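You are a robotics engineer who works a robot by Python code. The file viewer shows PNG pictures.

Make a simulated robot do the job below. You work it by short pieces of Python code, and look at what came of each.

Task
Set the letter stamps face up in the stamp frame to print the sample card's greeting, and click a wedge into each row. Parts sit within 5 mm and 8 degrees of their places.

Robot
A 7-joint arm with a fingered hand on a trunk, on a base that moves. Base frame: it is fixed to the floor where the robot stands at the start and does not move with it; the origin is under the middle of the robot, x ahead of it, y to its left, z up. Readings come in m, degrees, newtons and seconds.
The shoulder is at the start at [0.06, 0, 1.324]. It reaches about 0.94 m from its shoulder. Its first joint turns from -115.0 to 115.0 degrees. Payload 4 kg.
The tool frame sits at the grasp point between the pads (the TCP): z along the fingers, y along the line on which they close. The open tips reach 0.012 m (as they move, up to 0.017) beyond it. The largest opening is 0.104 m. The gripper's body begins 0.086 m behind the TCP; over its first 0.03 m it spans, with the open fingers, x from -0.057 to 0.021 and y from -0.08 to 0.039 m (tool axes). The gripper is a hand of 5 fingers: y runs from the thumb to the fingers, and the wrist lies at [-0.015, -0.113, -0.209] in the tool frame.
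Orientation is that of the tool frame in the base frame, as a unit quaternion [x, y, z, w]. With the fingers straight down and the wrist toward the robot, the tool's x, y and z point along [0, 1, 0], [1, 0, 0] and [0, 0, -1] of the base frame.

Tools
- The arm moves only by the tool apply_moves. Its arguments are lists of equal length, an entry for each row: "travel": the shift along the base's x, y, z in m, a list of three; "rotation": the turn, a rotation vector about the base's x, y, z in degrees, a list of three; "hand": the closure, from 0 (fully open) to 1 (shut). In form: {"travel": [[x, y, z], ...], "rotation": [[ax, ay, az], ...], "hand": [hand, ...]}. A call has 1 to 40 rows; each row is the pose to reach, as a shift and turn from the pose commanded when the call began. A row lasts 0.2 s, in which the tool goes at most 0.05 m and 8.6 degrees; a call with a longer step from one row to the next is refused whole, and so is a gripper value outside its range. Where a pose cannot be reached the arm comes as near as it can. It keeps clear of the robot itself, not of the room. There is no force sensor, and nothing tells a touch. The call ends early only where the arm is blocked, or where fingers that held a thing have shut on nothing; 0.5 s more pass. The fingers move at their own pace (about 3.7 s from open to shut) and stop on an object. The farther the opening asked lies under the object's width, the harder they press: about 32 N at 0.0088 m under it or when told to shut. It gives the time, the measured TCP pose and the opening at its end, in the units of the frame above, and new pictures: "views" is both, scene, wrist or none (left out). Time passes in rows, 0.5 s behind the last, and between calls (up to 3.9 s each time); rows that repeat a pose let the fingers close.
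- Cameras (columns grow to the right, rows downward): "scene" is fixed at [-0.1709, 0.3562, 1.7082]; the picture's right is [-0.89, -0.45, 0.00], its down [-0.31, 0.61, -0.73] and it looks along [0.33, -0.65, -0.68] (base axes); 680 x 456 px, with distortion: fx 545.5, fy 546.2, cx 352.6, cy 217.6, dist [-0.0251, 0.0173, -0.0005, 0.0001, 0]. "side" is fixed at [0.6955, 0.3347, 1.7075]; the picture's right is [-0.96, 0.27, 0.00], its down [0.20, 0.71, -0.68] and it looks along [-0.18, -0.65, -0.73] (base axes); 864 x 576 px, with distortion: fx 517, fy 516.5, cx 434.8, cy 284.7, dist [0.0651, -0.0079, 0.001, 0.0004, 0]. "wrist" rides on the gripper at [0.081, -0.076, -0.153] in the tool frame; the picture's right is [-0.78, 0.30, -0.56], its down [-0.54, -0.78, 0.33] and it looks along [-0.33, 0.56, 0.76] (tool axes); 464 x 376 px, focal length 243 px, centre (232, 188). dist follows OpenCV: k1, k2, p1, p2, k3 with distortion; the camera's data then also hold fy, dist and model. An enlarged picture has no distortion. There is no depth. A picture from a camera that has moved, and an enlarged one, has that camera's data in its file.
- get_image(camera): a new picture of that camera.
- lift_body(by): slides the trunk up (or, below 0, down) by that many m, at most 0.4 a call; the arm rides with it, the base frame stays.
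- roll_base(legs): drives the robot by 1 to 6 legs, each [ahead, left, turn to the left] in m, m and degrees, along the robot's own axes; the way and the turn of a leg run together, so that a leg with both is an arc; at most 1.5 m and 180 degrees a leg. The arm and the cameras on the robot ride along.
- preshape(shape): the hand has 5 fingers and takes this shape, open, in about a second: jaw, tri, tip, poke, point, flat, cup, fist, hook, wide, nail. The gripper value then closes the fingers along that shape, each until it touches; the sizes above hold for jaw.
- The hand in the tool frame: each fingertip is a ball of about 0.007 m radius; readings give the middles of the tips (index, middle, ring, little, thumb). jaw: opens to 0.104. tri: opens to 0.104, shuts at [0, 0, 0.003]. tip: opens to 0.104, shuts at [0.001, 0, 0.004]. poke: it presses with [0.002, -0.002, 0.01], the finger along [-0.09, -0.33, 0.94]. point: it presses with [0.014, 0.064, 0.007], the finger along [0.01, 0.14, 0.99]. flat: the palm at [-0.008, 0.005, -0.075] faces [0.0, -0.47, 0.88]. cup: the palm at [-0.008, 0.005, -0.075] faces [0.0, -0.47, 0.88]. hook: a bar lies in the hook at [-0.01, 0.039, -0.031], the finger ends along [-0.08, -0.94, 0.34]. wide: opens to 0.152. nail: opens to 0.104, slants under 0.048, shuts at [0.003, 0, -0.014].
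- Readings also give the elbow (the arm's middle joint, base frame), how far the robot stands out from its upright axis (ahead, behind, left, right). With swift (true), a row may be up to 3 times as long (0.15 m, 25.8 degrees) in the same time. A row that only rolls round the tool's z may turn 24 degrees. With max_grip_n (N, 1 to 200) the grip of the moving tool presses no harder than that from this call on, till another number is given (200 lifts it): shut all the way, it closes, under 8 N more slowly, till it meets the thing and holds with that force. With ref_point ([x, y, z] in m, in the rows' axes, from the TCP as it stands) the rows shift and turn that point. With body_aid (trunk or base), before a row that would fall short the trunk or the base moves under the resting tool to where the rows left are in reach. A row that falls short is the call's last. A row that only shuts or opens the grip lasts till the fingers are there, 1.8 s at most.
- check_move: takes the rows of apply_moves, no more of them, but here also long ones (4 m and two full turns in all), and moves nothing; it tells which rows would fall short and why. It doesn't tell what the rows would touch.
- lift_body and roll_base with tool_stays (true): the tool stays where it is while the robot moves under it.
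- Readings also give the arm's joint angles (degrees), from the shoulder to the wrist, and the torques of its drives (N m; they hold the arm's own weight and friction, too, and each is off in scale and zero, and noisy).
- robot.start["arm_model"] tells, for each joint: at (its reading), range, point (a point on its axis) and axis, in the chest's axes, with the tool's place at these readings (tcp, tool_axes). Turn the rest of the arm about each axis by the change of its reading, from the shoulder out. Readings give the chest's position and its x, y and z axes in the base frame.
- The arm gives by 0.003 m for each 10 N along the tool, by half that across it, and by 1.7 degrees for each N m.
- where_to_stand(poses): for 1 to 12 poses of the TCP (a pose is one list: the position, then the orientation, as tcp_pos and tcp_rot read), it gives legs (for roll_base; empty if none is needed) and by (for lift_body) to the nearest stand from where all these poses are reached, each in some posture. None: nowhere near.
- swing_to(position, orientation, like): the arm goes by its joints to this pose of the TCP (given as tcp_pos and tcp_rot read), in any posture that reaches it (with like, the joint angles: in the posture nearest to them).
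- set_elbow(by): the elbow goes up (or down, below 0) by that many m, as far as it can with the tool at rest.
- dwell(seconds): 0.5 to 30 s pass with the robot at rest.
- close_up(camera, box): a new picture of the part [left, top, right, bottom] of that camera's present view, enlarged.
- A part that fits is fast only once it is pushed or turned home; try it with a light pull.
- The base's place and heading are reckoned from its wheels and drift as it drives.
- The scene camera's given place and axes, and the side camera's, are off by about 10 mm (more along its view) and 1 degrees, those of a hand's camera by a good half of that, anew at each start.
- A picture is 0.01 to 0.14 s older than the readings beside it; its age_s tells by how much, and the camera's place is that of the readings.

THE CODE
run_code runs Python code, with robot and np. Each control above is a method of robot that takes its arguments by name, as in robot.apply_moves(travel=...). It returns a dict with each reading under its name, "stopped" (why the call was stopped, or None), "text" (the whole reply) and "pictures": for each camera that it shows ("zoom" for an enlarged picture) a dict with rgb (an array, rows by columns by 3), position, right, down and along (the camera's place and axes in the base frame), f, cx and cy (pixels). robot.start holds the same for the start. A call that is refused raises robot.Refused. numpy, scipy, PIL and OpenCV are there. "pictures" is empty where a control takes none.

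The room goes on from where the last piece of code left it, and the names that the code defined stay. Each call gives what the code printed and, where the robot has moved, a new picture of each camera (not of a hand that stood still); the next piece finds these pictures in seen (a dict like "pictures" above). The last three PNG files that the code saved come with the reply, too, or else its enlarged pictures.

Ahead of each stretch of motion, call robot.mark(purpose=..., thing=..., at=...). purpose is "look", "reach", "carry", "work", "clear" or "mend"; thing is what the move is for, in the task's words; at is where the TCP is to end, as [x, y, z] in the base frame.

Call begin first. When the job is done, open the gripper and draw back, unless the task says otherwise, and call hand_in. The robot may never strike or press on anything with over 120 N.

Request:
begin()

```text
The code runs in /workdir/runs/start0.
t: 0.0
tcp_pos: [0.2195, -0.3846, 1.0197]
tcp_rot: [0.707, 0.707, 0.0, -0.001]
opening: 0.1035
shape: jaw
fingertips: [[0.0061, 0.058, 0.003], [-0.0111, 0.0588, 0.0042], [-0.0278, 0.0591, -0.0008], [-0.0427, 0.0567, -0.0188], [0.0001, -0.059, 0.0023]]
joint angles: [95.8, 50.4, 15.1, 108.0, -125.8, -31.8, 44.6]
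joint torques: [1.27, -20.28, 3.39, -2.97, 0.26, -0.44, -0.17]
elbow: [0.0351, -0.2702, 1.5482]
trunk travel left (down, up): [-0.904, 0.086]
robot x, y, heading: [0.0004, -0.0012, 0.1]
stands out: [0.296, 0.276, 0.276, 0.458]
chest position: [-0.0001, -0.0019, 1.3243]
chest axes: [[1.0, 0.0, -0.0001], [0.0, 1.0, 0.001], [0.0001, -0.001, 1.0]]
at 0 s; pictures: scene, wrist, side
```

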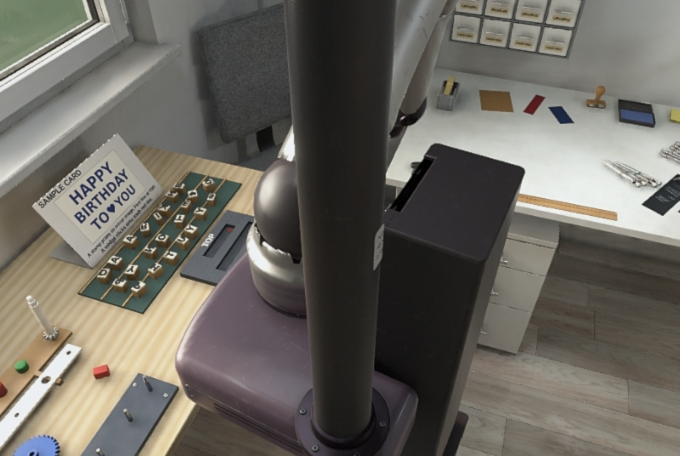

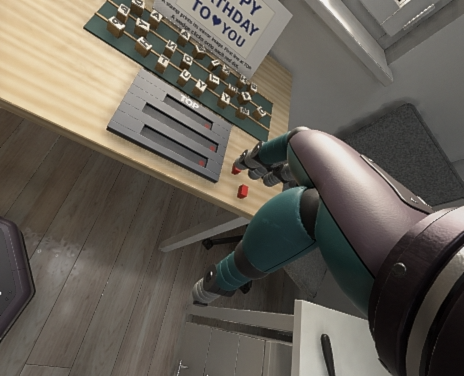

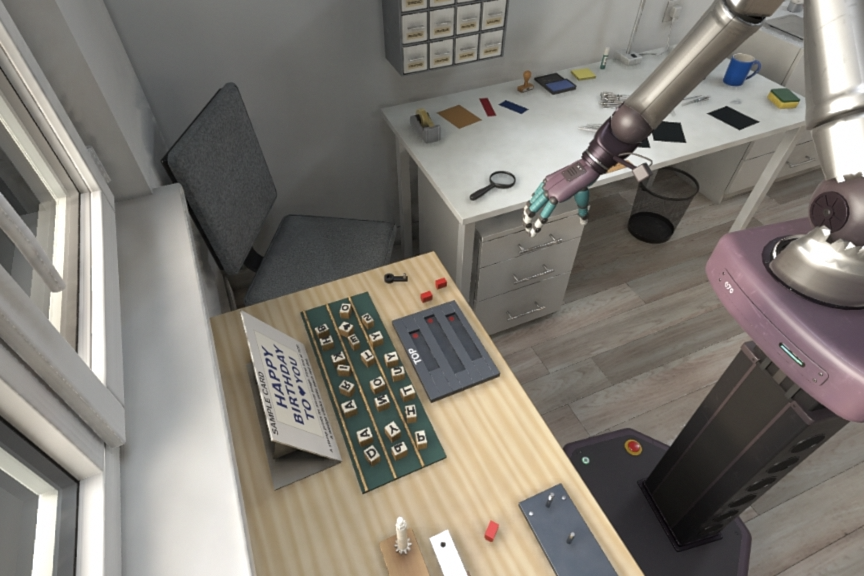

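```python
from PIL import Image
import json
print({k:v for k,v in robot.start.items() if k not in('pictures','text')})
def sv(p,name,scale=1):
    im=Image.fromarray(np.asarray(p['rgb']).astype(np.uint8))
    if scale!=1: im=im.resize((int(im.width*scale),int(im.height*scale)),Image.LANCZOS)
    im.save(name)
r=robot.close_up(camera='scene',box=[20,120,180,280]); z1=r['pictures']['zoom']; sv(z1,'a.png')
print({k:v for k,v in z1.items() if k!='rgb'}, z1['rgb'].shape)
r=robot.close_up(camera='side',box=[290,280,450,400]); z2=r['pictures']['zoom']; sv(z2,'b.png')
r=robot.close_up(camera='side',box=[310,380,470,500]); z3=r['pictures']['zoom']; sv(z3,'c.png')
print(r['text'])
```

```text
{'stopped': None, 't': 0.0, 'tcp_pos': [0.2195, -0.3846, 1.0197], 'tcp_rot': [0.707, 0.707, 0.0, -0.001], 'opening': 0.1035, 'shape': 'jaw', 'fingertips': [[0.0061, 0.058, 0.003], [-0.0111, 0.0588, 0.0042], [-0.0278, 0.0591, -0.0008], [-0.0427, 0.0567, -0.0188], [0.0001, -0.059, 0.0023]], 'joint angles': [95.8, 50.4, 15.1, 108.0, -125.8, -31.8, 44.6], 'joint torques': [1.27, -20.28, 3.39, -2.97, 0.26, -0.44, -0.17], 'elbow': [0.0351, -0.2702, 1.5482], 'trunk travel left (down, up)': [-0.904, 0.086], 'robot x, y, heading': [0.0004, -0.0012, 0.1], 'stands out': [0.296, 0.276, 0.276, 0.458], 'chest position': [-0.0001, -0.0019, 1.3243], 'chest axes': [[1.0, 0.0, -0.0001], [0.0, 1.0, 0.001], [0.0001, -0.001, 1.0]], 'arm_model': {'at': [95.82, 50.43, 15.07, 108.01, -125.82, -31.84, 44.55], 'range': [[-112.0, 112.0], [-18.0, 155.0], [-147.0, 147.0], [2.0, 152.0], [-164.0, 164.0], [-115.0, 115.0], [-172.0, 172.0]], 'point': [[0.0599, 0.0013, -0.0999], [0.0599, 0.0014, 0.0001], [0.0517, -0.0791, 0.0671], [0.0325, -0.2668, 0.2234], [0.0561, -0.3083, 0.1221], [0.1063, -0.3966, -0.0932], [0.1484, -0.3966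, -0.1491]], 'axis': [[0.0001, -0.001, -1.0], [0.9948, -0.1015, 0.0002], [-0.0783, -0.7662, 0.6378], [0.9774, 0.067, 0.2005], [0.2109, -0.3709, -0.9044], [-0.5608, 0.7119, -0.4227], [0.6015, -0.0005, -0.7989]], 'slides': [False, False, False, False, False, False, False], 'tcp': [0.2197, -0.3817, -0.3025], 'tool_axes': [[-0.0006, 1.0, -0.001], [1.0, 0.0006, -0.0004], [-0.0004, -0.001, -1.0]]}}
{'position': array([-0.1709,  0.3562,  1.7082]), 'right': array([-0.8917, -0.4526,  0.    ]), 'down': array([-0.3087,  0.6082, -0.7313]), 'along': array([ 0.331 , -0.6521, -0.6821]), 'f': 1543.0, 'cx': 1022.2, 'cy': 277.4, 'age_s': 0.12} (455, 680, 3)
4.88 times; it has an f, cx and cy of its own
at 0 s; pictures: a.png, b.png, c.png
```

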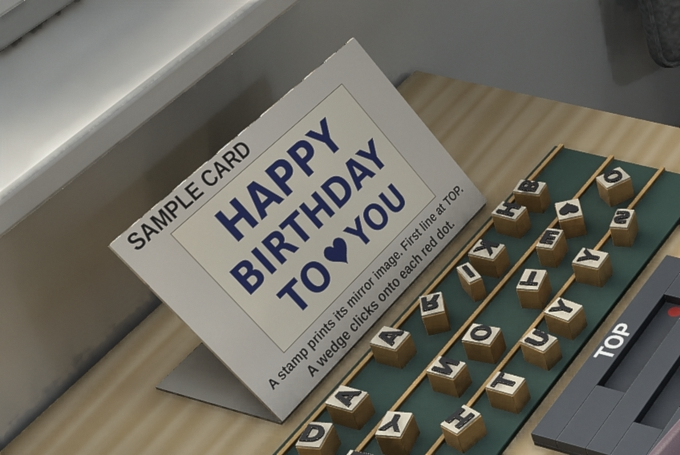

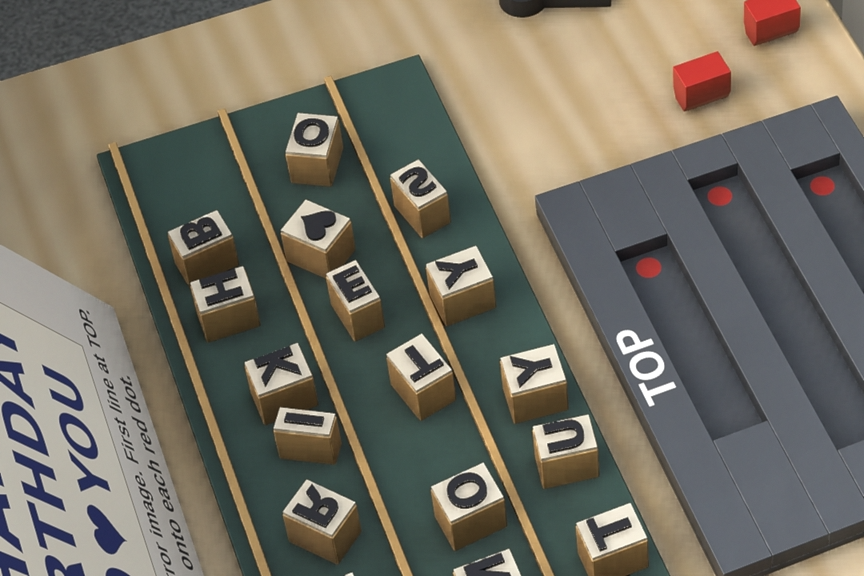

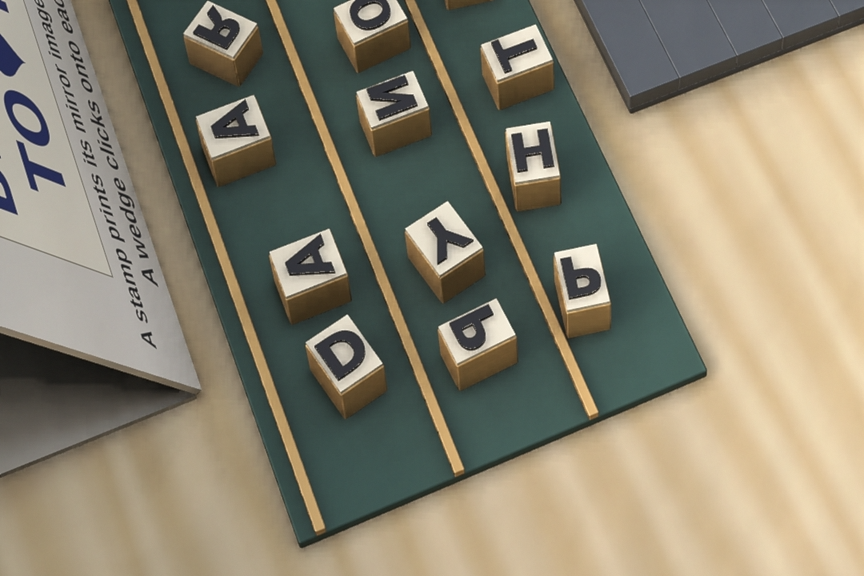

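```python
Z={}
def zoom(cam,box,name=None):
    r=robot.close_up(camera=cam,box=box); z=r['pictures']['zoom']
    if name: sv(z,name+'.png'); Z[name]=z
    return z
zoom('side',[380,290,510,410],'fr')
zoom('side',[380,245,470,315],'wd')
zoom('side',[440,490,560,570],'wd3')
for k in Z: print(k,{a:b for a,b in Z[k].items() if a!='rgb'})
```

```text
fr {'position': array([0.6955, 0.3347, 1.7075]), 'right': array([-0.9628,  0.2703,  0.    ]), 'down': array([ 0.1982,  0.7062, -0.6797]), 'along': array([-0.1837, -0.6544, -0.7335]), 'f': 2491.4, 'cx': 383.1, 'cy': -25.5, 'age_s': 0.078}
wd {'position': array([0.6955, 0.3347, 1.7075]), 'right': array([-0.9628,  0.2703,  0.    ]), 'down': array([ 0.1982,  0.7062, -0.6797]), 'along': array([-0.1837, -0.6544, -0.7335]), 'f': 4253.0, 'cx': 512.6, 'cy': 326.8, 'age_s': 0.078}
wd3 {'position': array([0.6955, 0.3347, 1.7075]), 'right': array([-0.9628,  0.2703,  0.    ]), 'down': array([ 0.1982,  0.7062, -0.6797]), 'along': array([-0.1837, -0.6544, -0.7335]), 'f': 3775.0, 'cx': -37.0, 'cy': -1473.1, 'age_s': 0.078}
at 0 s; pictures: fr.png, wd.png, wd3.png
```

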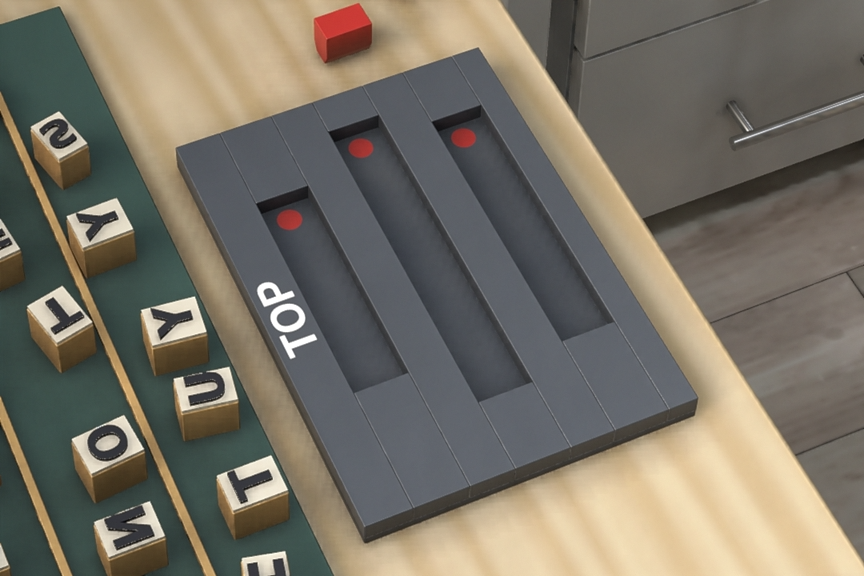

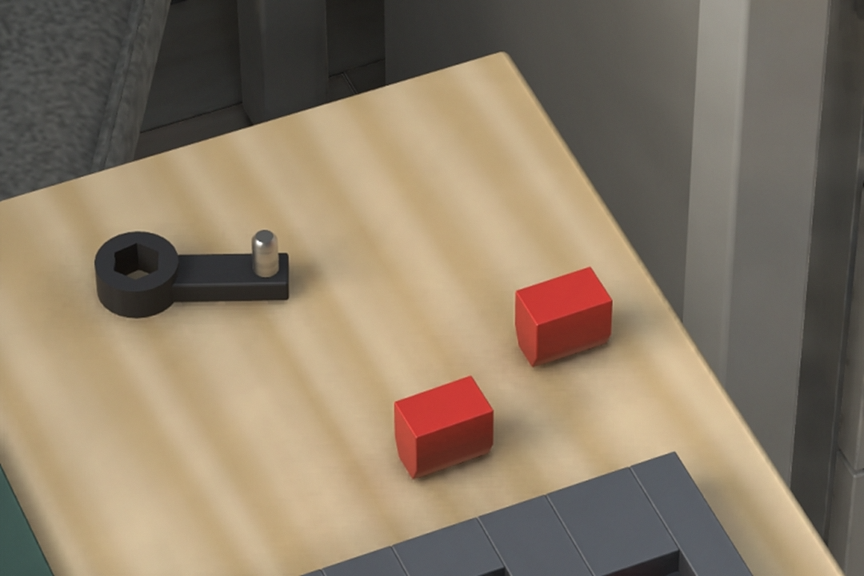

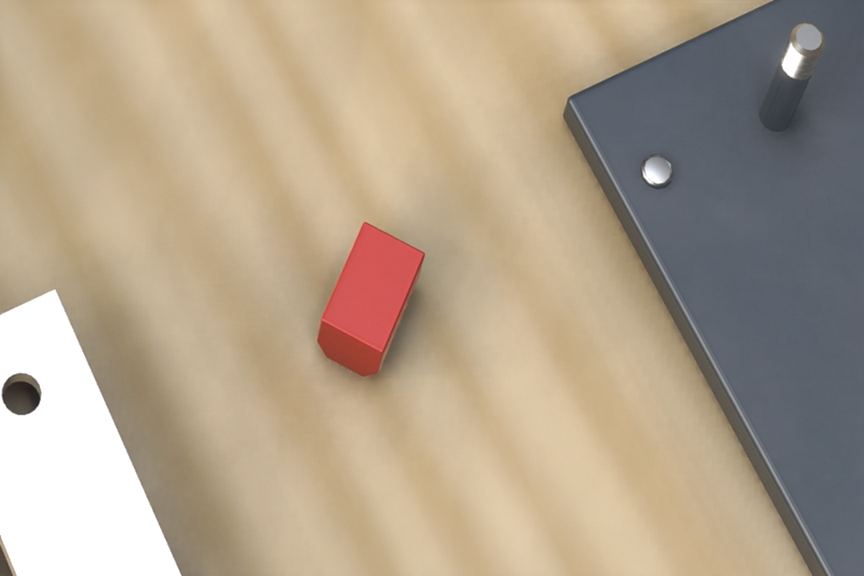

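```python
zoom('scene',[150,160,270,240],'s1')
zoom('scene',[150,215,270,295],'s2')
zoom('scene',[65,240,185,320],'s3')
for k in ['s1','s2','s3']: print(k,{a:b for a,b in Z[k].items() if a!='rgb'})
```

```text
s1 {'position': array([-0.1709,  0.3562,  1.7082]), 'right': array([-0.8917, -0.4526,  0.    ]), 'down': array([-0.3087,  0.6082, -0.7313]), 'along': array([ 0.331 , -0.6521, -0.6821]), 'f': 3075.4, 'cx': 1146.0, 'cy': 326.9, 'age_s': 0.12}
s2 {'position': array([-0.1709,  0.3562,  1.7082]), 'right': array([-0.8917, -0.4526,  0.    ]), 'down': array([-0.3087,  0.6082, -0.7313]), 'along': array([ 0.331 , -0.6521, -0.6821]), 'f': 3073.2, 'cx': 1145.7, 'cy': 16.1, 'age_s': 0.12}
s3 {'position': array([-0.1709,  0.3562,  1.7082]), 'right': array([-0.8917, -0.4526,  0.    ]), 'down': array([-0.3087,  0.6082, -0.7313]), 'along': array([ 0.331 , -0.6521, -0.6821]), 'f': 3053.8, 'cx': 1620.4, 'cy': -123.6, 'age_s': 0.12}
at 0 s; pictures: s1.png, s2.png, s3.png
```

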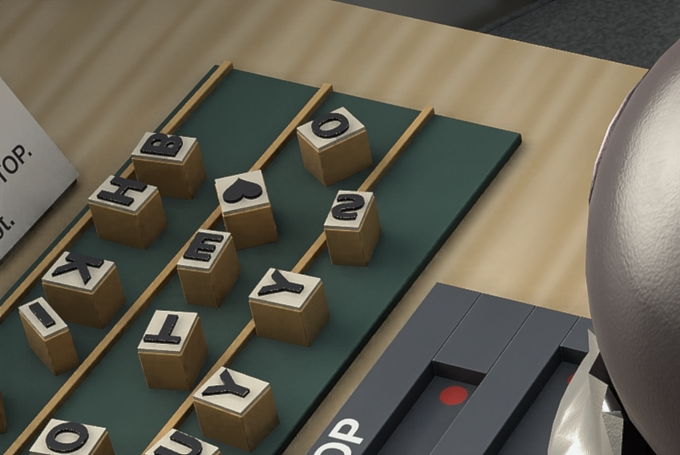

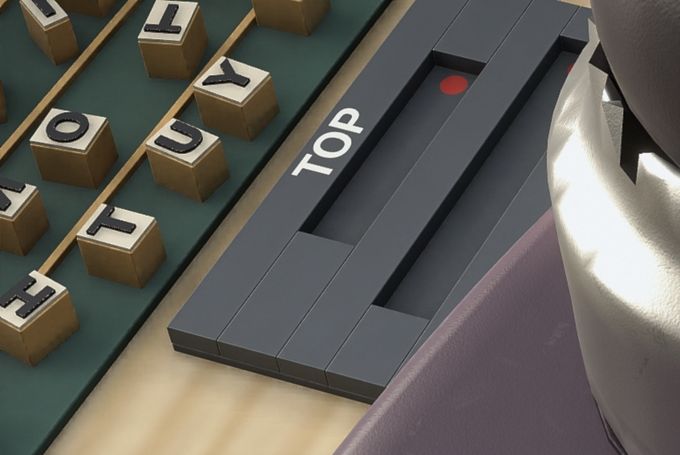

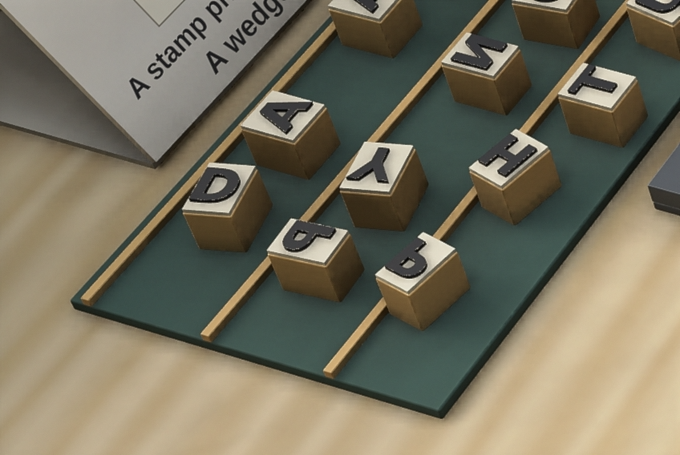

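```python
zoom('wrist',[100,60,260,190],'w1')
zoom('wrist',[75,0,195,100],'w2')
zoom('wrist',[175,45,295,145],'w3')
for k in ['w1','w2','w3']:
    print(k,{a:b for a,b in Z[k].items() if a!='rgb'},Z[k]['rgb'].shape); sv(Z[k],k+'.png',2)
```

```text
w1 {'position': array([ 0.1433, -0.3029,  1.1733]), 'right': array([ 0.2968, -0.7763,  0.5562]), 'down': array([-0.7754, -0.5358, -0.3341]), 'along': array([ 0.5573, -0.3321, -0.761 ]), 'f': 702.1, 'cx': 382.4, 'cy': 370.2, 'age_s': 0.04} (376, 464, 3)
w2 {'position': array([ 0.1433, -0.3029,  1.1733]), 'right': array([ 0.2968, -0.7763,  0.5562]), 'down': array([-0.7754, -0.5358, -0.3341]), 'along': array([ 0.5573, -0.3321, -0.761 ]), 'f': 912.7, 'cx': 596.7, 'cy': 706.9, 'age_s': 0.04} (376, 464, 3)
w3 {'position': array([ 0.1433, -0.3029,  1.1733]), 'right': array([ 0.2968, -0.7763,  0.5562]), 'down': array([-0.7754, -0.5358, -0.3341]), 'along': array([ 0.5573, -0.3321, -0.761 ]), 'f': 912.7, 'cx': 220.7, 'cy': 537.7, 'age_s': 0.04} (376, 464, 3)
at 0 s; pictures: w1.png, w2.png, w3.png
```

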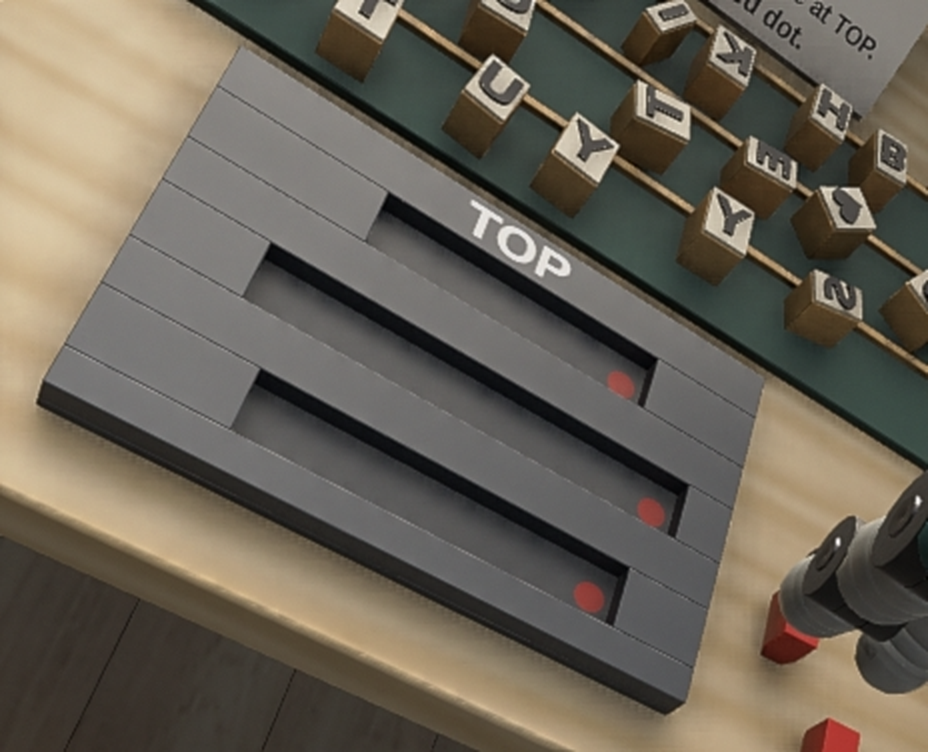

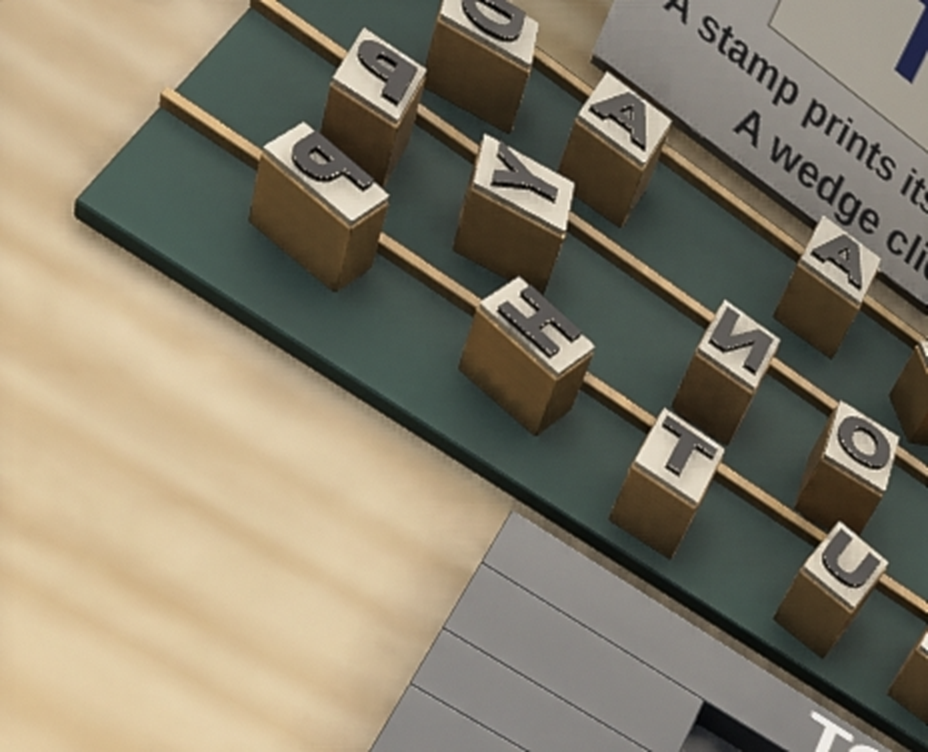

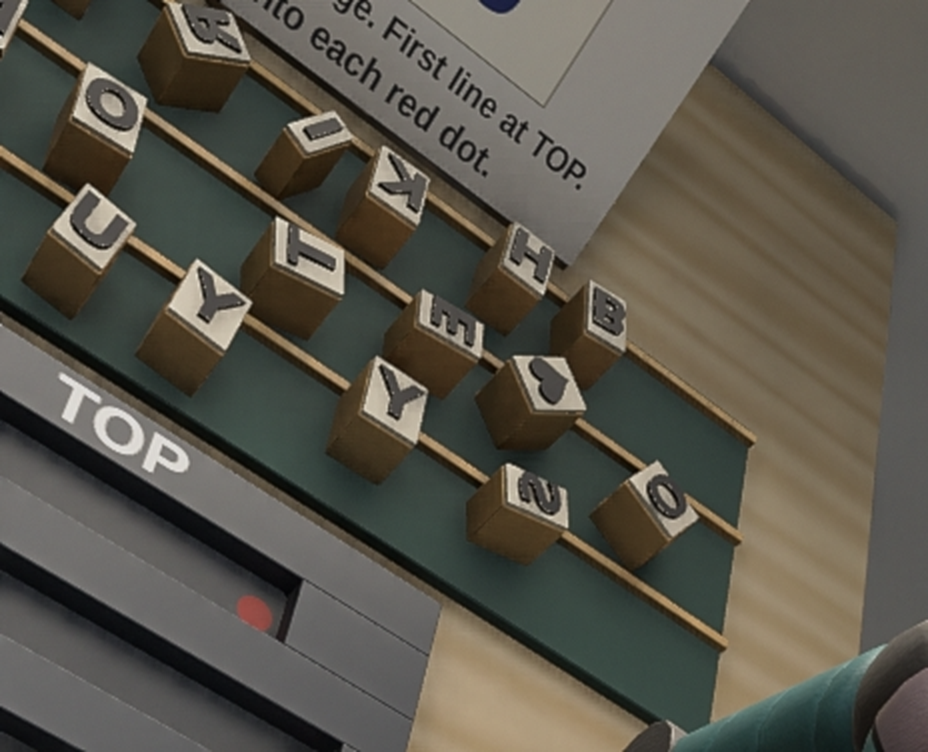

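```python
from scipy.spatial.transform import Rotation as Rot
from scipy.optimize import least_squares
import cv2
Z['a']=z1;Z['b']=z2;Z['c']=z3
def camR(p):
    M=np.array([p['right'],p['down'],p['along']],float).T
    u,s,vt=np.linalg.svd(M); return u@vt
def ray(p,uv):
    d=camR(p)@np.array([(uv[0]-p['cx'])/p['f'],(uv[1]-p['cy'])/p['f'],1]); return np.array(p['position'],float),d/np.linalg.norm(d)
obs0={
'F_TL':{'fr':(364,527),'s2':(167,327),'w1':(120,23)},
'F_TR':{'fr':(177,148),'s1':(437,283),'w1':(381.5,189)},
'F_BR':{'fr':(478,48),'w1':(343,351.5)},
'F_BL':{'fr':(697,399),'w1':(21.5,190)},
'S1_TL':{'fr':(356,393),'s2':(298,231),'w1':(193.5,95.5)},
'S1_BL':{'fr':(408,373),'s2':(354,245),'w1':(183.5,120.5)},
'S1_TR':{'fr':(257,204),'s2':(432,50),'w1':(329,179)},
'S1_BR':{'fr':(307,186),'s2':(487,63),'w1':(321.5,203)},
'S2_TL':{'fr':(479,403),'s2':(371,305),'w1':(135,121)},
'S2_BL':{'fr':(532,382),'w1':(122.5,148.5)},
'S2_TR':{'fr':(329,133),'s2':(560,36),'w1':(344,242.5)},
'S2_BR':{'fr':(378,116),'w1':(337,269)},
'S3_TL':{'fr':(563,341),'w1':(129,183.5)},
'S3_BL':{'fr':(614,322),'w1':(115.5,213.5)},
'S3_TR':{'fr':(432,122),'w1':(314,284)},
'S3_BR':{'fr':(480,105),'w1':(306,312.5)},
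'D1':{'fr':(290,219),'s2':(454,85),'w1':(310.5,192.5)},
'D2':{'fr':(360,148),'w1':(325.5,256)},
'D3':{'fr':(463,138),'w1':(294,298.5)},
'M_TL':{'c':(299,543),'s3':(71,301)},
'M_BL':{'c':(706,372),'s3':(442,411),'w2':(38,101.5)},
'M_TR':{'b':(97,154),'s1':(217,65)},
'M_BR':{'b':(419,55),'s1':(521,134)},
}
def tri(rs):
    A=np.zeros((3,3));b=np.zeros(3)
    for o,d in rs:
        M=np.eye(3)-np.outer(d,d);A+=M;b+=M@o
    X=np.linalg.solve(A,b)
    return X,[np.linalg.norm(np.cross(X-o,d)) for o,d in rs]
np.set_printoptions(precision=4,suppress=True,linewidth=160)
for k,o in obs0.items():
    X,e=tri([ray(Z[n],uv) for n,uv in o.items()]); print(k,X,np.array(e))
print(robot.start['pictures'].keys())
for c in robot.start['pictures']: print({a:b for a,b in robot.start['pictures'][c].items() if a!='rgb'})
zoom('side',[505,130,665,245],'hand')
sv(robot.start['pictures']['wrist'],'w.png',2)
```

```text
F_TL [ 0.5538 -0.194   0.7736] [0.0019 0.0034 0.0022]
F_TR [ 0.5862 -0.4172  0.774 ] [0.0018 0.0042 0.0032]
F_BR [ 0.4295 -0.4416  0.7718] [0.002 0.002]
F_BL [ 0.3963 -0.2171  0.7704] [0.0001 0.0001]
S1_TL [ 0.54   -0.2599  0.7741] [0.0018 0.0035 0.0024]
S1_BL [ 0.5149 -0.2647  0.7732] [0.0018 0.0034 0.0024]
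S1_TR [ 0.5573 -0.3745  0.7737] [0.0019 0.0039 0.0032]
S1_BR [ 0.5316 -0.3788  0.7731] [0.002  0.0044 0.0034]
S2_TL [ 0.4888 -0.2414  0.7724] [0.0018 0.0035 0.0023]
S2_BL [ 0.4647 -0.2445  0.7727] [0.0007 0.0007]
S2_TR [ 0.5134 -0.4086  0.7721] [0.002  0.0041 0.0034]
S2_BR [ 0.4895 -0.411   0.7731] [0.0014 0.0014]
S3_TL [ 0.4443 -0.2611  0.7727] [0.0003 0.0003]
S3_BL [ 0.4188 -0.2655  0.772 ] [0.0007 0.0007]
S3_TR [ 0.4652 -0.4005  0.7725] [0.0012 0.0012]
S3_BR [ 0.4396 -0.4046  0.7724] [0.0012 0.0012]
D1 [ 0.543  -0.3687  0.7637] [0.0016 0.0039 0.0031]
D2 [ 0.5013 -0.401   0.7641] [0.0012 0.0012]
D3 [ 0.4511 -0.3944  0.7627] [0.0012 0.0012]
M_TL [ 0.7227 -0.0515  0.7624] [0.0001 0.0001]
M_BL [ 0.5555 -0.0739  0.7645] [0.0023 0.0034 0.0023]
M_TR [ 0.7898 -0.5133  0.758 ] [0. 0.]
M_BR [ 0.6236 -0.5375  0.7568] [0.0007 0.0007]
dict_keys(['scene', 'wrist', 'side'])
{'position': array([-0.1709,  0.3562,  1.7082]), 'right': array([-0.8917, -0.4526,  0.    ]), 'down': array([-0.3087,  0.6082, -0.7313]), 'along': array([ 0.331 , -0.6521, -0.6821]), 'f': 545.5, 'cx': 352.6, 'cy': 217.6, 'fy': 546.2, 'dist': array([-0.0251,  0.0173, -0.0005,  0.0001,  0.    ]), 'model': 'radial', 'age_s': 0.12}
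{'position': array([ 0.1433, -0.3029,  1.1733]), 'right': array([ 0.2968, -0.7763,  0.5562]), 'down': array([-0.7754, -0.5358, -0.3341]), 'along': array([ 0.5573, -0.3321, -0.761 ]), 'f': 242.7, 'cx': 232.0, 'cy': 188.0, 'age_s': 0.04}
{'position': array([0.6955, 0.3347, 1.7075]), 'right': array([-0.9628,  0.2703,  0.    ]), 'down': array([ 0.1982,  0.7062, -0.6797]), 'along': array([-0.1837, -0.6544, -0.7335]), 'f': 517.0, 'cx': 434.8, 'cy': 284.7, 'fy': 516.5, 'dist': array([ 0.0651, -0.0079,  0.001 ,  0.0004,  0.    ]), 'model': 'radial', 'age_s': 0.078}
at 0 s; pictures: hand.png, w.png
```

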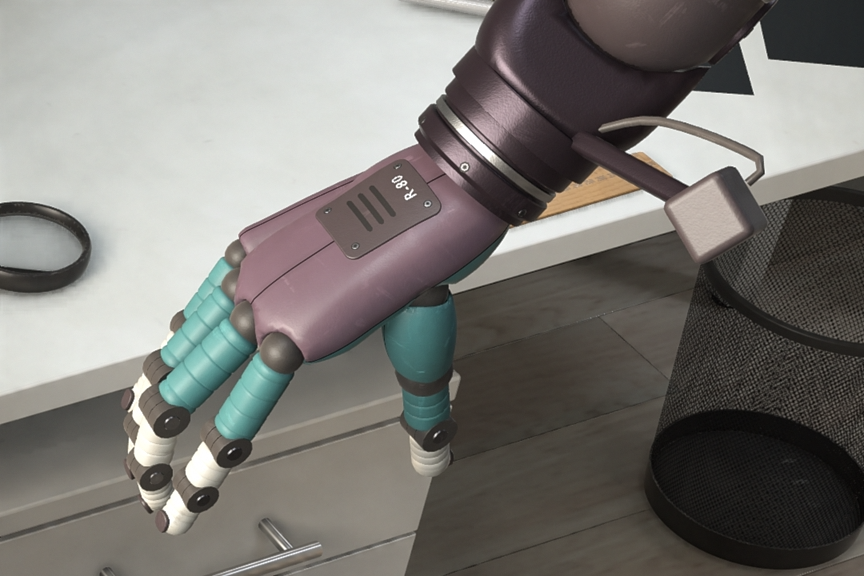

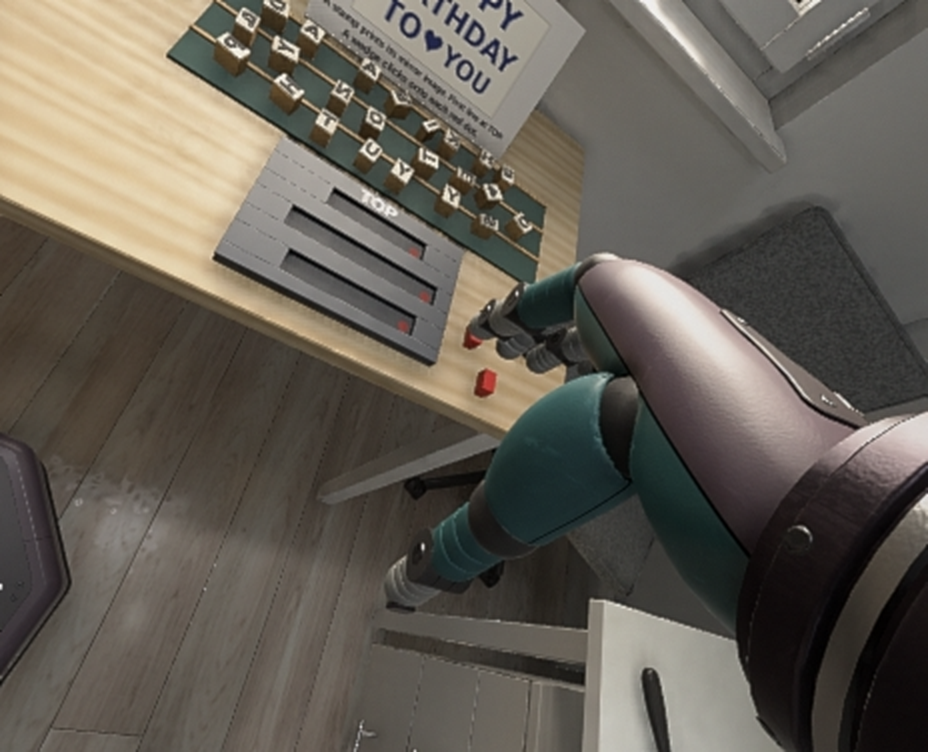

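```python
def mosaic(cam,box,tw,th,F):
    # undistorted hi-res virtual picture from 6x tiles
    tiles=[]
    xs=np.arange(box[0],box[2]-tw*0.15,tw*0.85); ys=np.arange(box[1],box[3]-th*0.15,th*0.85)
    W,H=(864,576) if cam=='side' else (680,456) if cam=='scene' else (464,376)
    for y in ys:
        for x in xs:
            x0=min(x,W-tw);y0=min(y,H-th)
            tiles.append(robot.close_up(camera=cam,box=[float(x0),float(y0),float(x0+tw),float(y0+th)])['pictures']['zoom'])
    lo=np.min([[-t['cx']/t['f'],-t['cy']/t['f']] for t in tiles],0)
    hi=np.max([[(t['rgb'].shape[1]-t['cx'])/t['f'],(t['rgb'].shape[0]-t['cy'])/t['f']] for t in tiles],0)
    cx,cy=np.round(-lo*F); w,h=np.ceil((hi-lo)*F).astype(int)
    acc=np.zeros((h,w,3),np.float32); ws=np.zeros((h,w),np.float32)
    for t in tiles:
        s=F/t['f']
        # pixel centre convention: coordinate = index+0.5
        M=np.array([[s,0,cx-0.5+s*(0.5-t['cx'])],[0,s,cy-0.5+s*(0.5-t['cy'])]])
        hh,ww=t['rgb'].shape[:2]
        wy=np.minimum(np.arange(hh),np.arange(hh)[::-1]);wx=np.minimum(np.arange(ww),np.arange(ww)[::-1])
        wt=np.clip(np.minimum.outer(wy,wx)-2,0,None).astype(np.float32)**2
        im=cv2.warpAffine(t['rgb'].astype(np.float32),M,(w,h),flags=cv2.INTER_CUBIC,borderMode=cv2.BORDER_REPLICATE)
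        wt=cv2.warpAffine(wt,M,(w,h))
        acc+=im*wt[...,None]; ws+=wt
    p=dict(tiles[0]); p['rgb']=np.clip(acc/np.maximum(ws,1e-6)[...,None],0,255).astype(np.uint8); p.update(f=F,cx=cx,cy=cy,cam=cam)
    return p
Z['side0']=mosaic('side',[285,265,520,560],144,96,3100)
Z['scene0']=mosaic('scene',[70,160,265,390],113,76,3250)
print(Z['side0']['rgb'].shape,Z['scene0']['rgb'].shape)
def rect(p,z,x0,x1,y0,y1,res,P=None):
    xs=np.arange(x1,x0,-res); ys=np.arange(y1,y0,-res)
    X,Y=np.meshgrid(xs,ys,indexing='ij')
    pts=np.stack([X,Y,np.full_like(X,z)],-1)
    o,R=(np.array(p['position']),camR(p)) if P is None else P
    c=(pts-o)@R
    u=c[...,0]/c[...,2]*p['f']+p['cx']-0.5; v=c[...,1]/c[...,2]*p['f']+p['cy']-0.5
    return cv2.remap(p['rgb'],u.astype(np.float32),v.astype(np.float32),cv2.INTER_CUBIC)
Image.fromarray(rect(Z['side0'],0.787,0.55,0.80,-0.54,-0.05,0.00035)).save('r1.png')
Image.fromarray(rect(Z['scene0'],0.787,0.55,0.80,-0.54,-0.05,0.00035)).save('r2.png')
sv(Z['side0'],'side0.png')
```

```text
(1838, 1594, 3) (1618, 1264, 3)
at 0 s; pictures: r1.png, r2.png, side0.png
```

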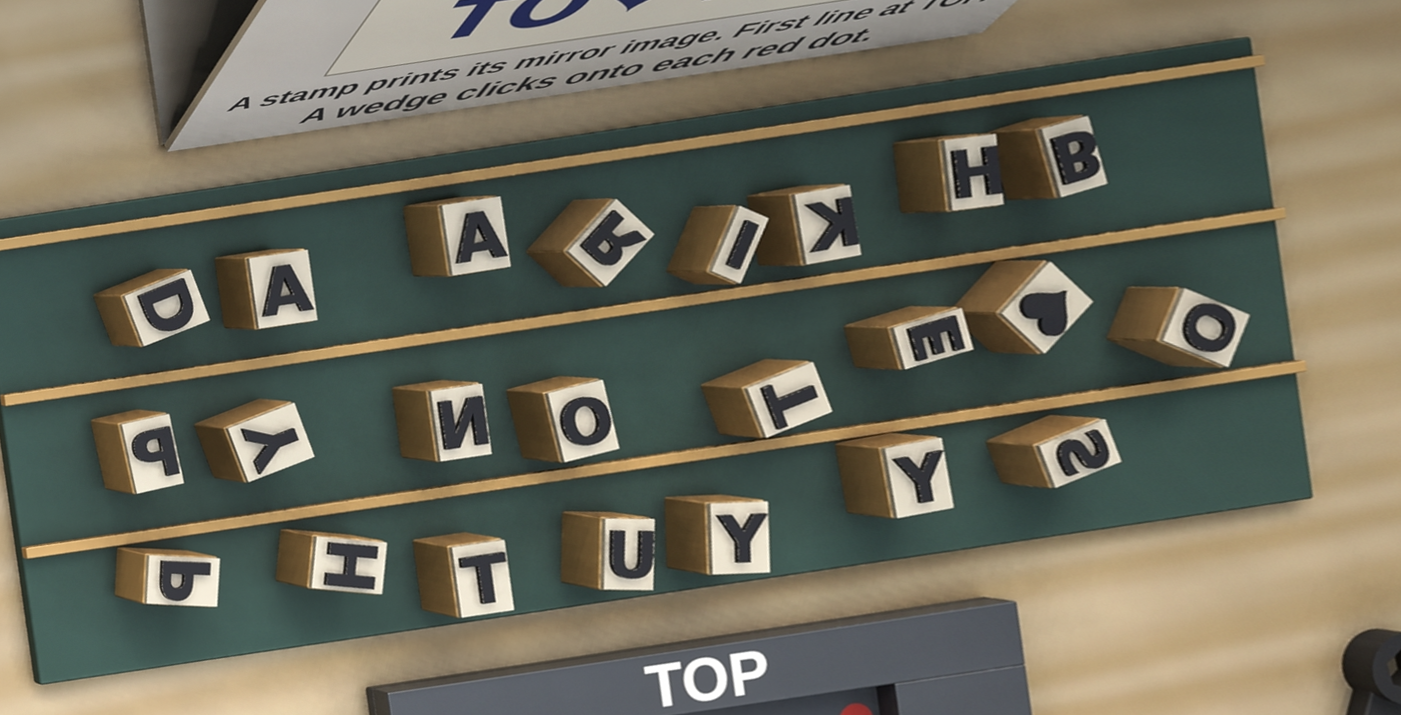

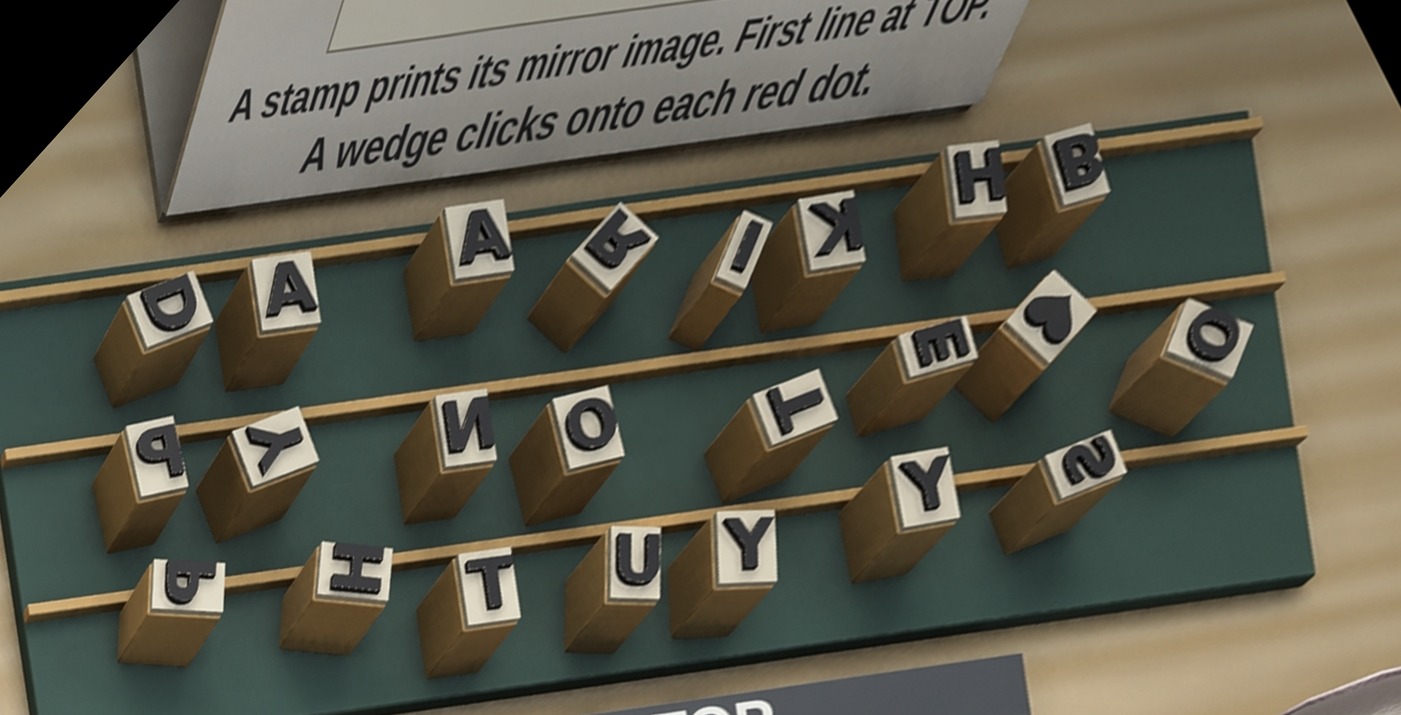

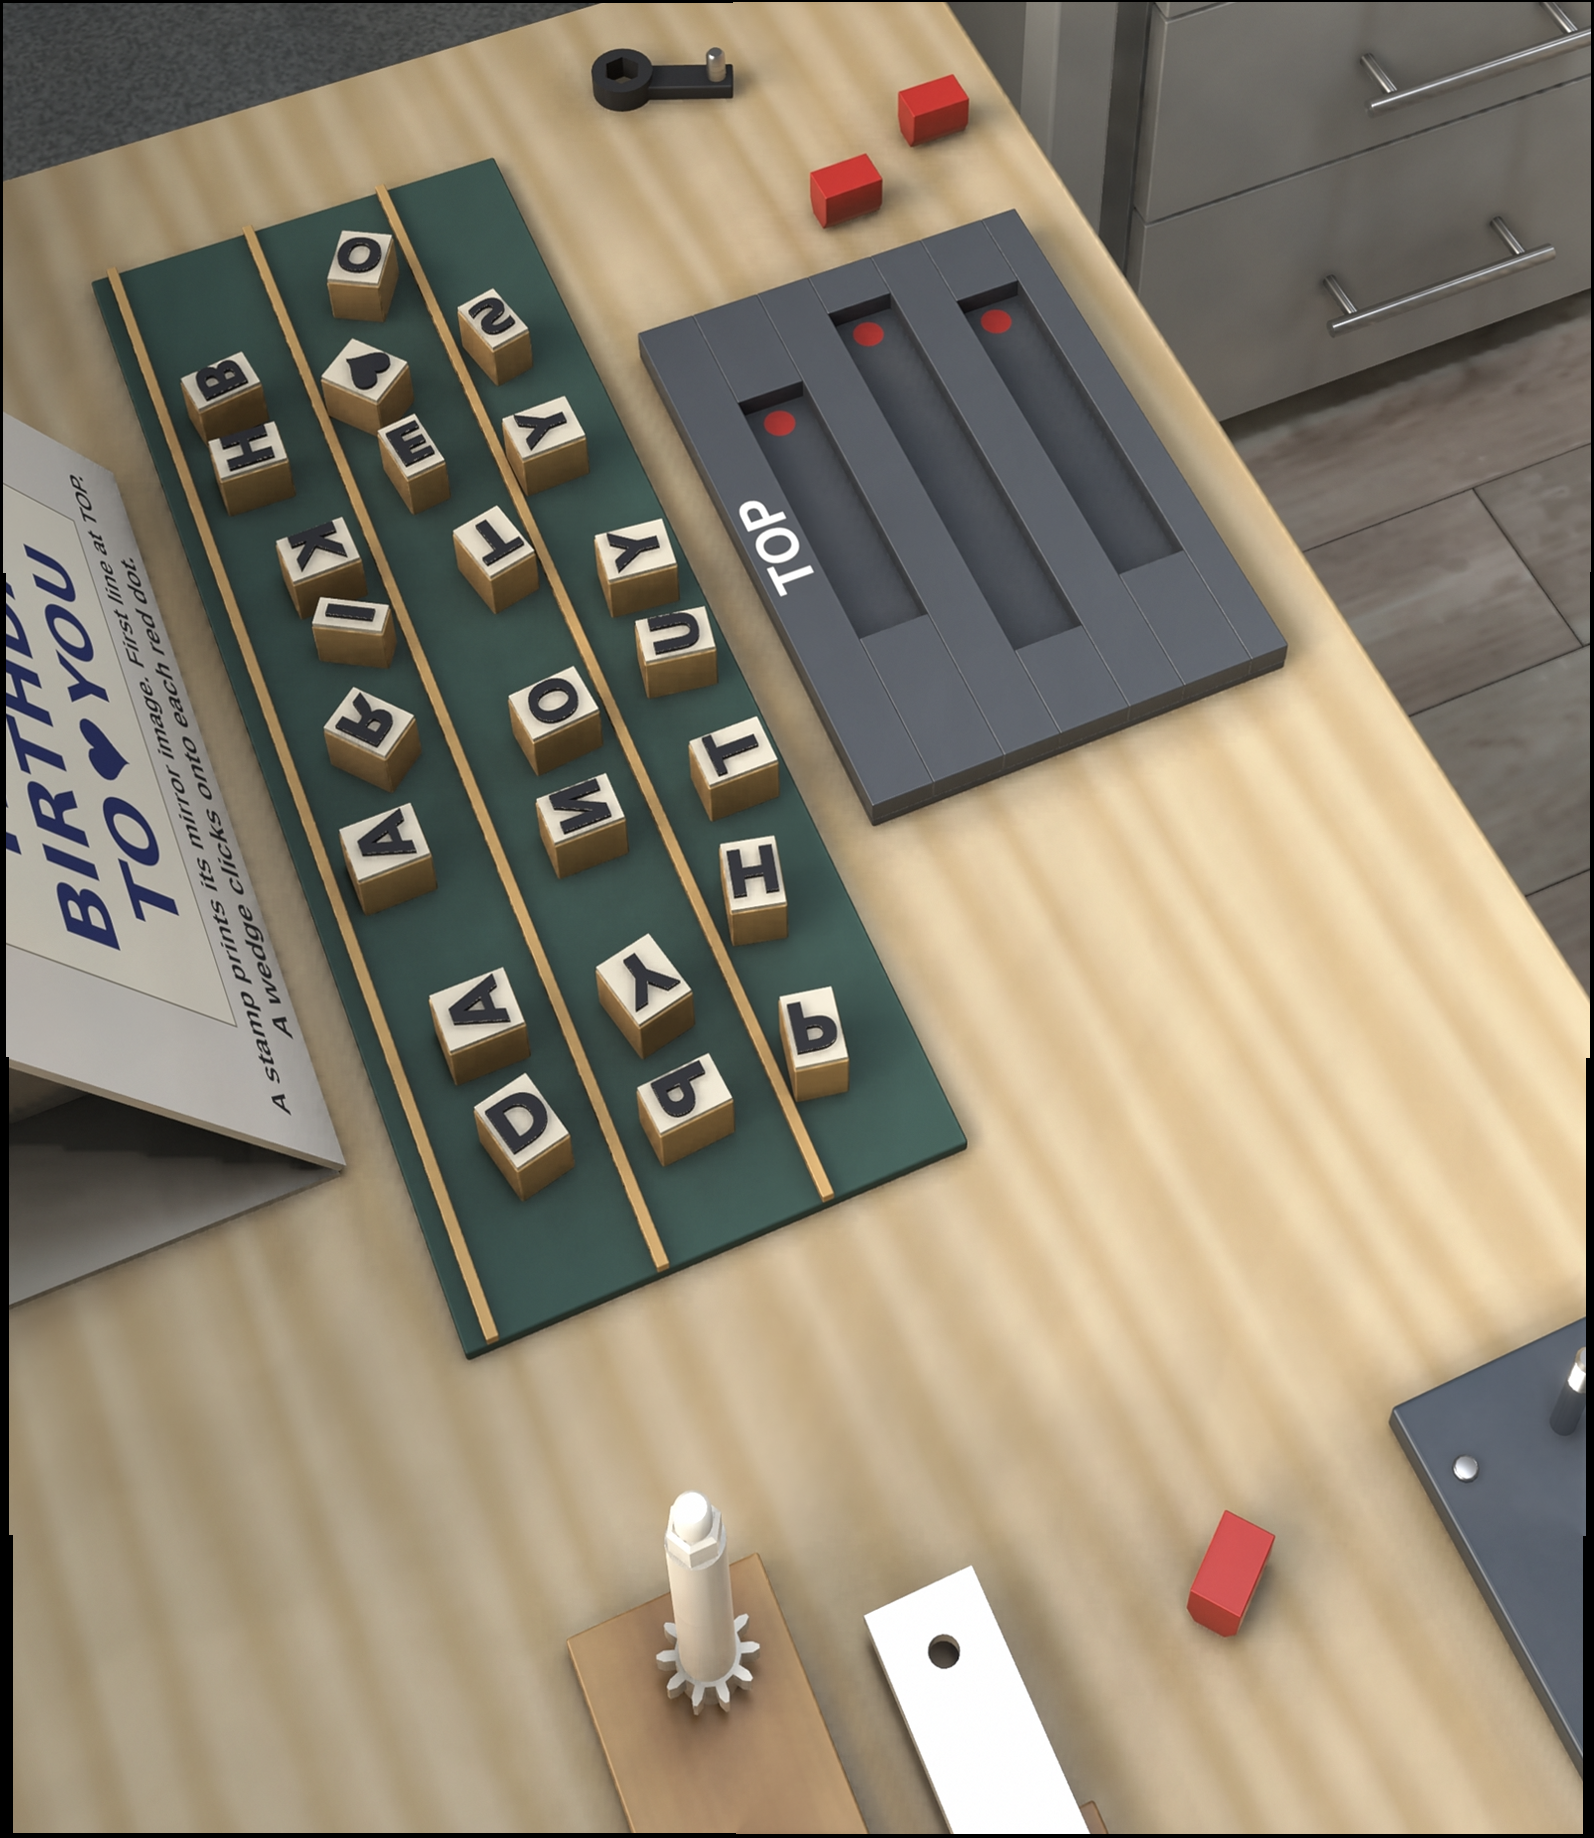

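```python
def crop(p,box,name,s=4):
    im=Image.fromarray(p['rgb']).crop(box); im=im.resize((int(im.width*s),int(im.height*s)),Image.BICUBIC); im.save(name)
crop(Z['side0'],(580,920,880,1180),'a.png',4)
crop(Z['side0'],(1150,1490,1310,1660),'b.png',5)
sv(Z['scene0'],'scene0.png')
def onz(p,uv,z):
    o,d=ray(p,uv); return o+d*(z-o[2])/d[2]
ps=robot.start['pictures']['side']
for n,uv,z in [('desk corner',(463,222),0.755),('desk c2',(383,107),0.755),('desk front',(800,125),0.755),('desk leg',(466,300),0),('drawer bottom',(563,318),0),('table corner',(434,252),0.758),('table edge',(645,575),0.758),('table far',(212,317),0.758),('base',(563,448),0.25),('chair',(393,222),0.47)]:
    print(n,onz(ps,uv,z))
pw=robot.start['pictures']['wrist']
for n,uv,z in [('table leg foot',(162,247),0),('desk corner',(296,300),0.755),('desk leg foot',(188,310),0),('base',(35,290),0.25)]:
    print(n,onz(pw,uv,z))
```

```text
desk corner [ 0.3147 -0.7264  0.755 ]
desk c2 [ 0.3994 -1.4264  0.755 ]
desk front [-0.9875 -0.9055  0.755 ]
desk leg [ 0.1609 -1.0637  0.    ]
drawer bottom [-0.2045 -0.8557  0.    ]
table corner [ 0.4277 -0.6272  0.758 ]
table edge [0.3006 0.2087 0.758 ]
table far [ 0.9936 -0.5546  0.758 ]
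base [ 0.1424 -0.2253  0.25  ]
chair [ 0.4486 -1.1135  0.47  ]
table leg foot [ 0.4747 -0.582   0.    ]
desk corner [ 0.2945 -0.7297  0.755 ]
desk leg foot [ 0.2729 -0.8278  0.    ]
base [ 0.1368 -0.2532  0.25  ]
at 0 s; pictures: a.png, b.png, scene0.png
```

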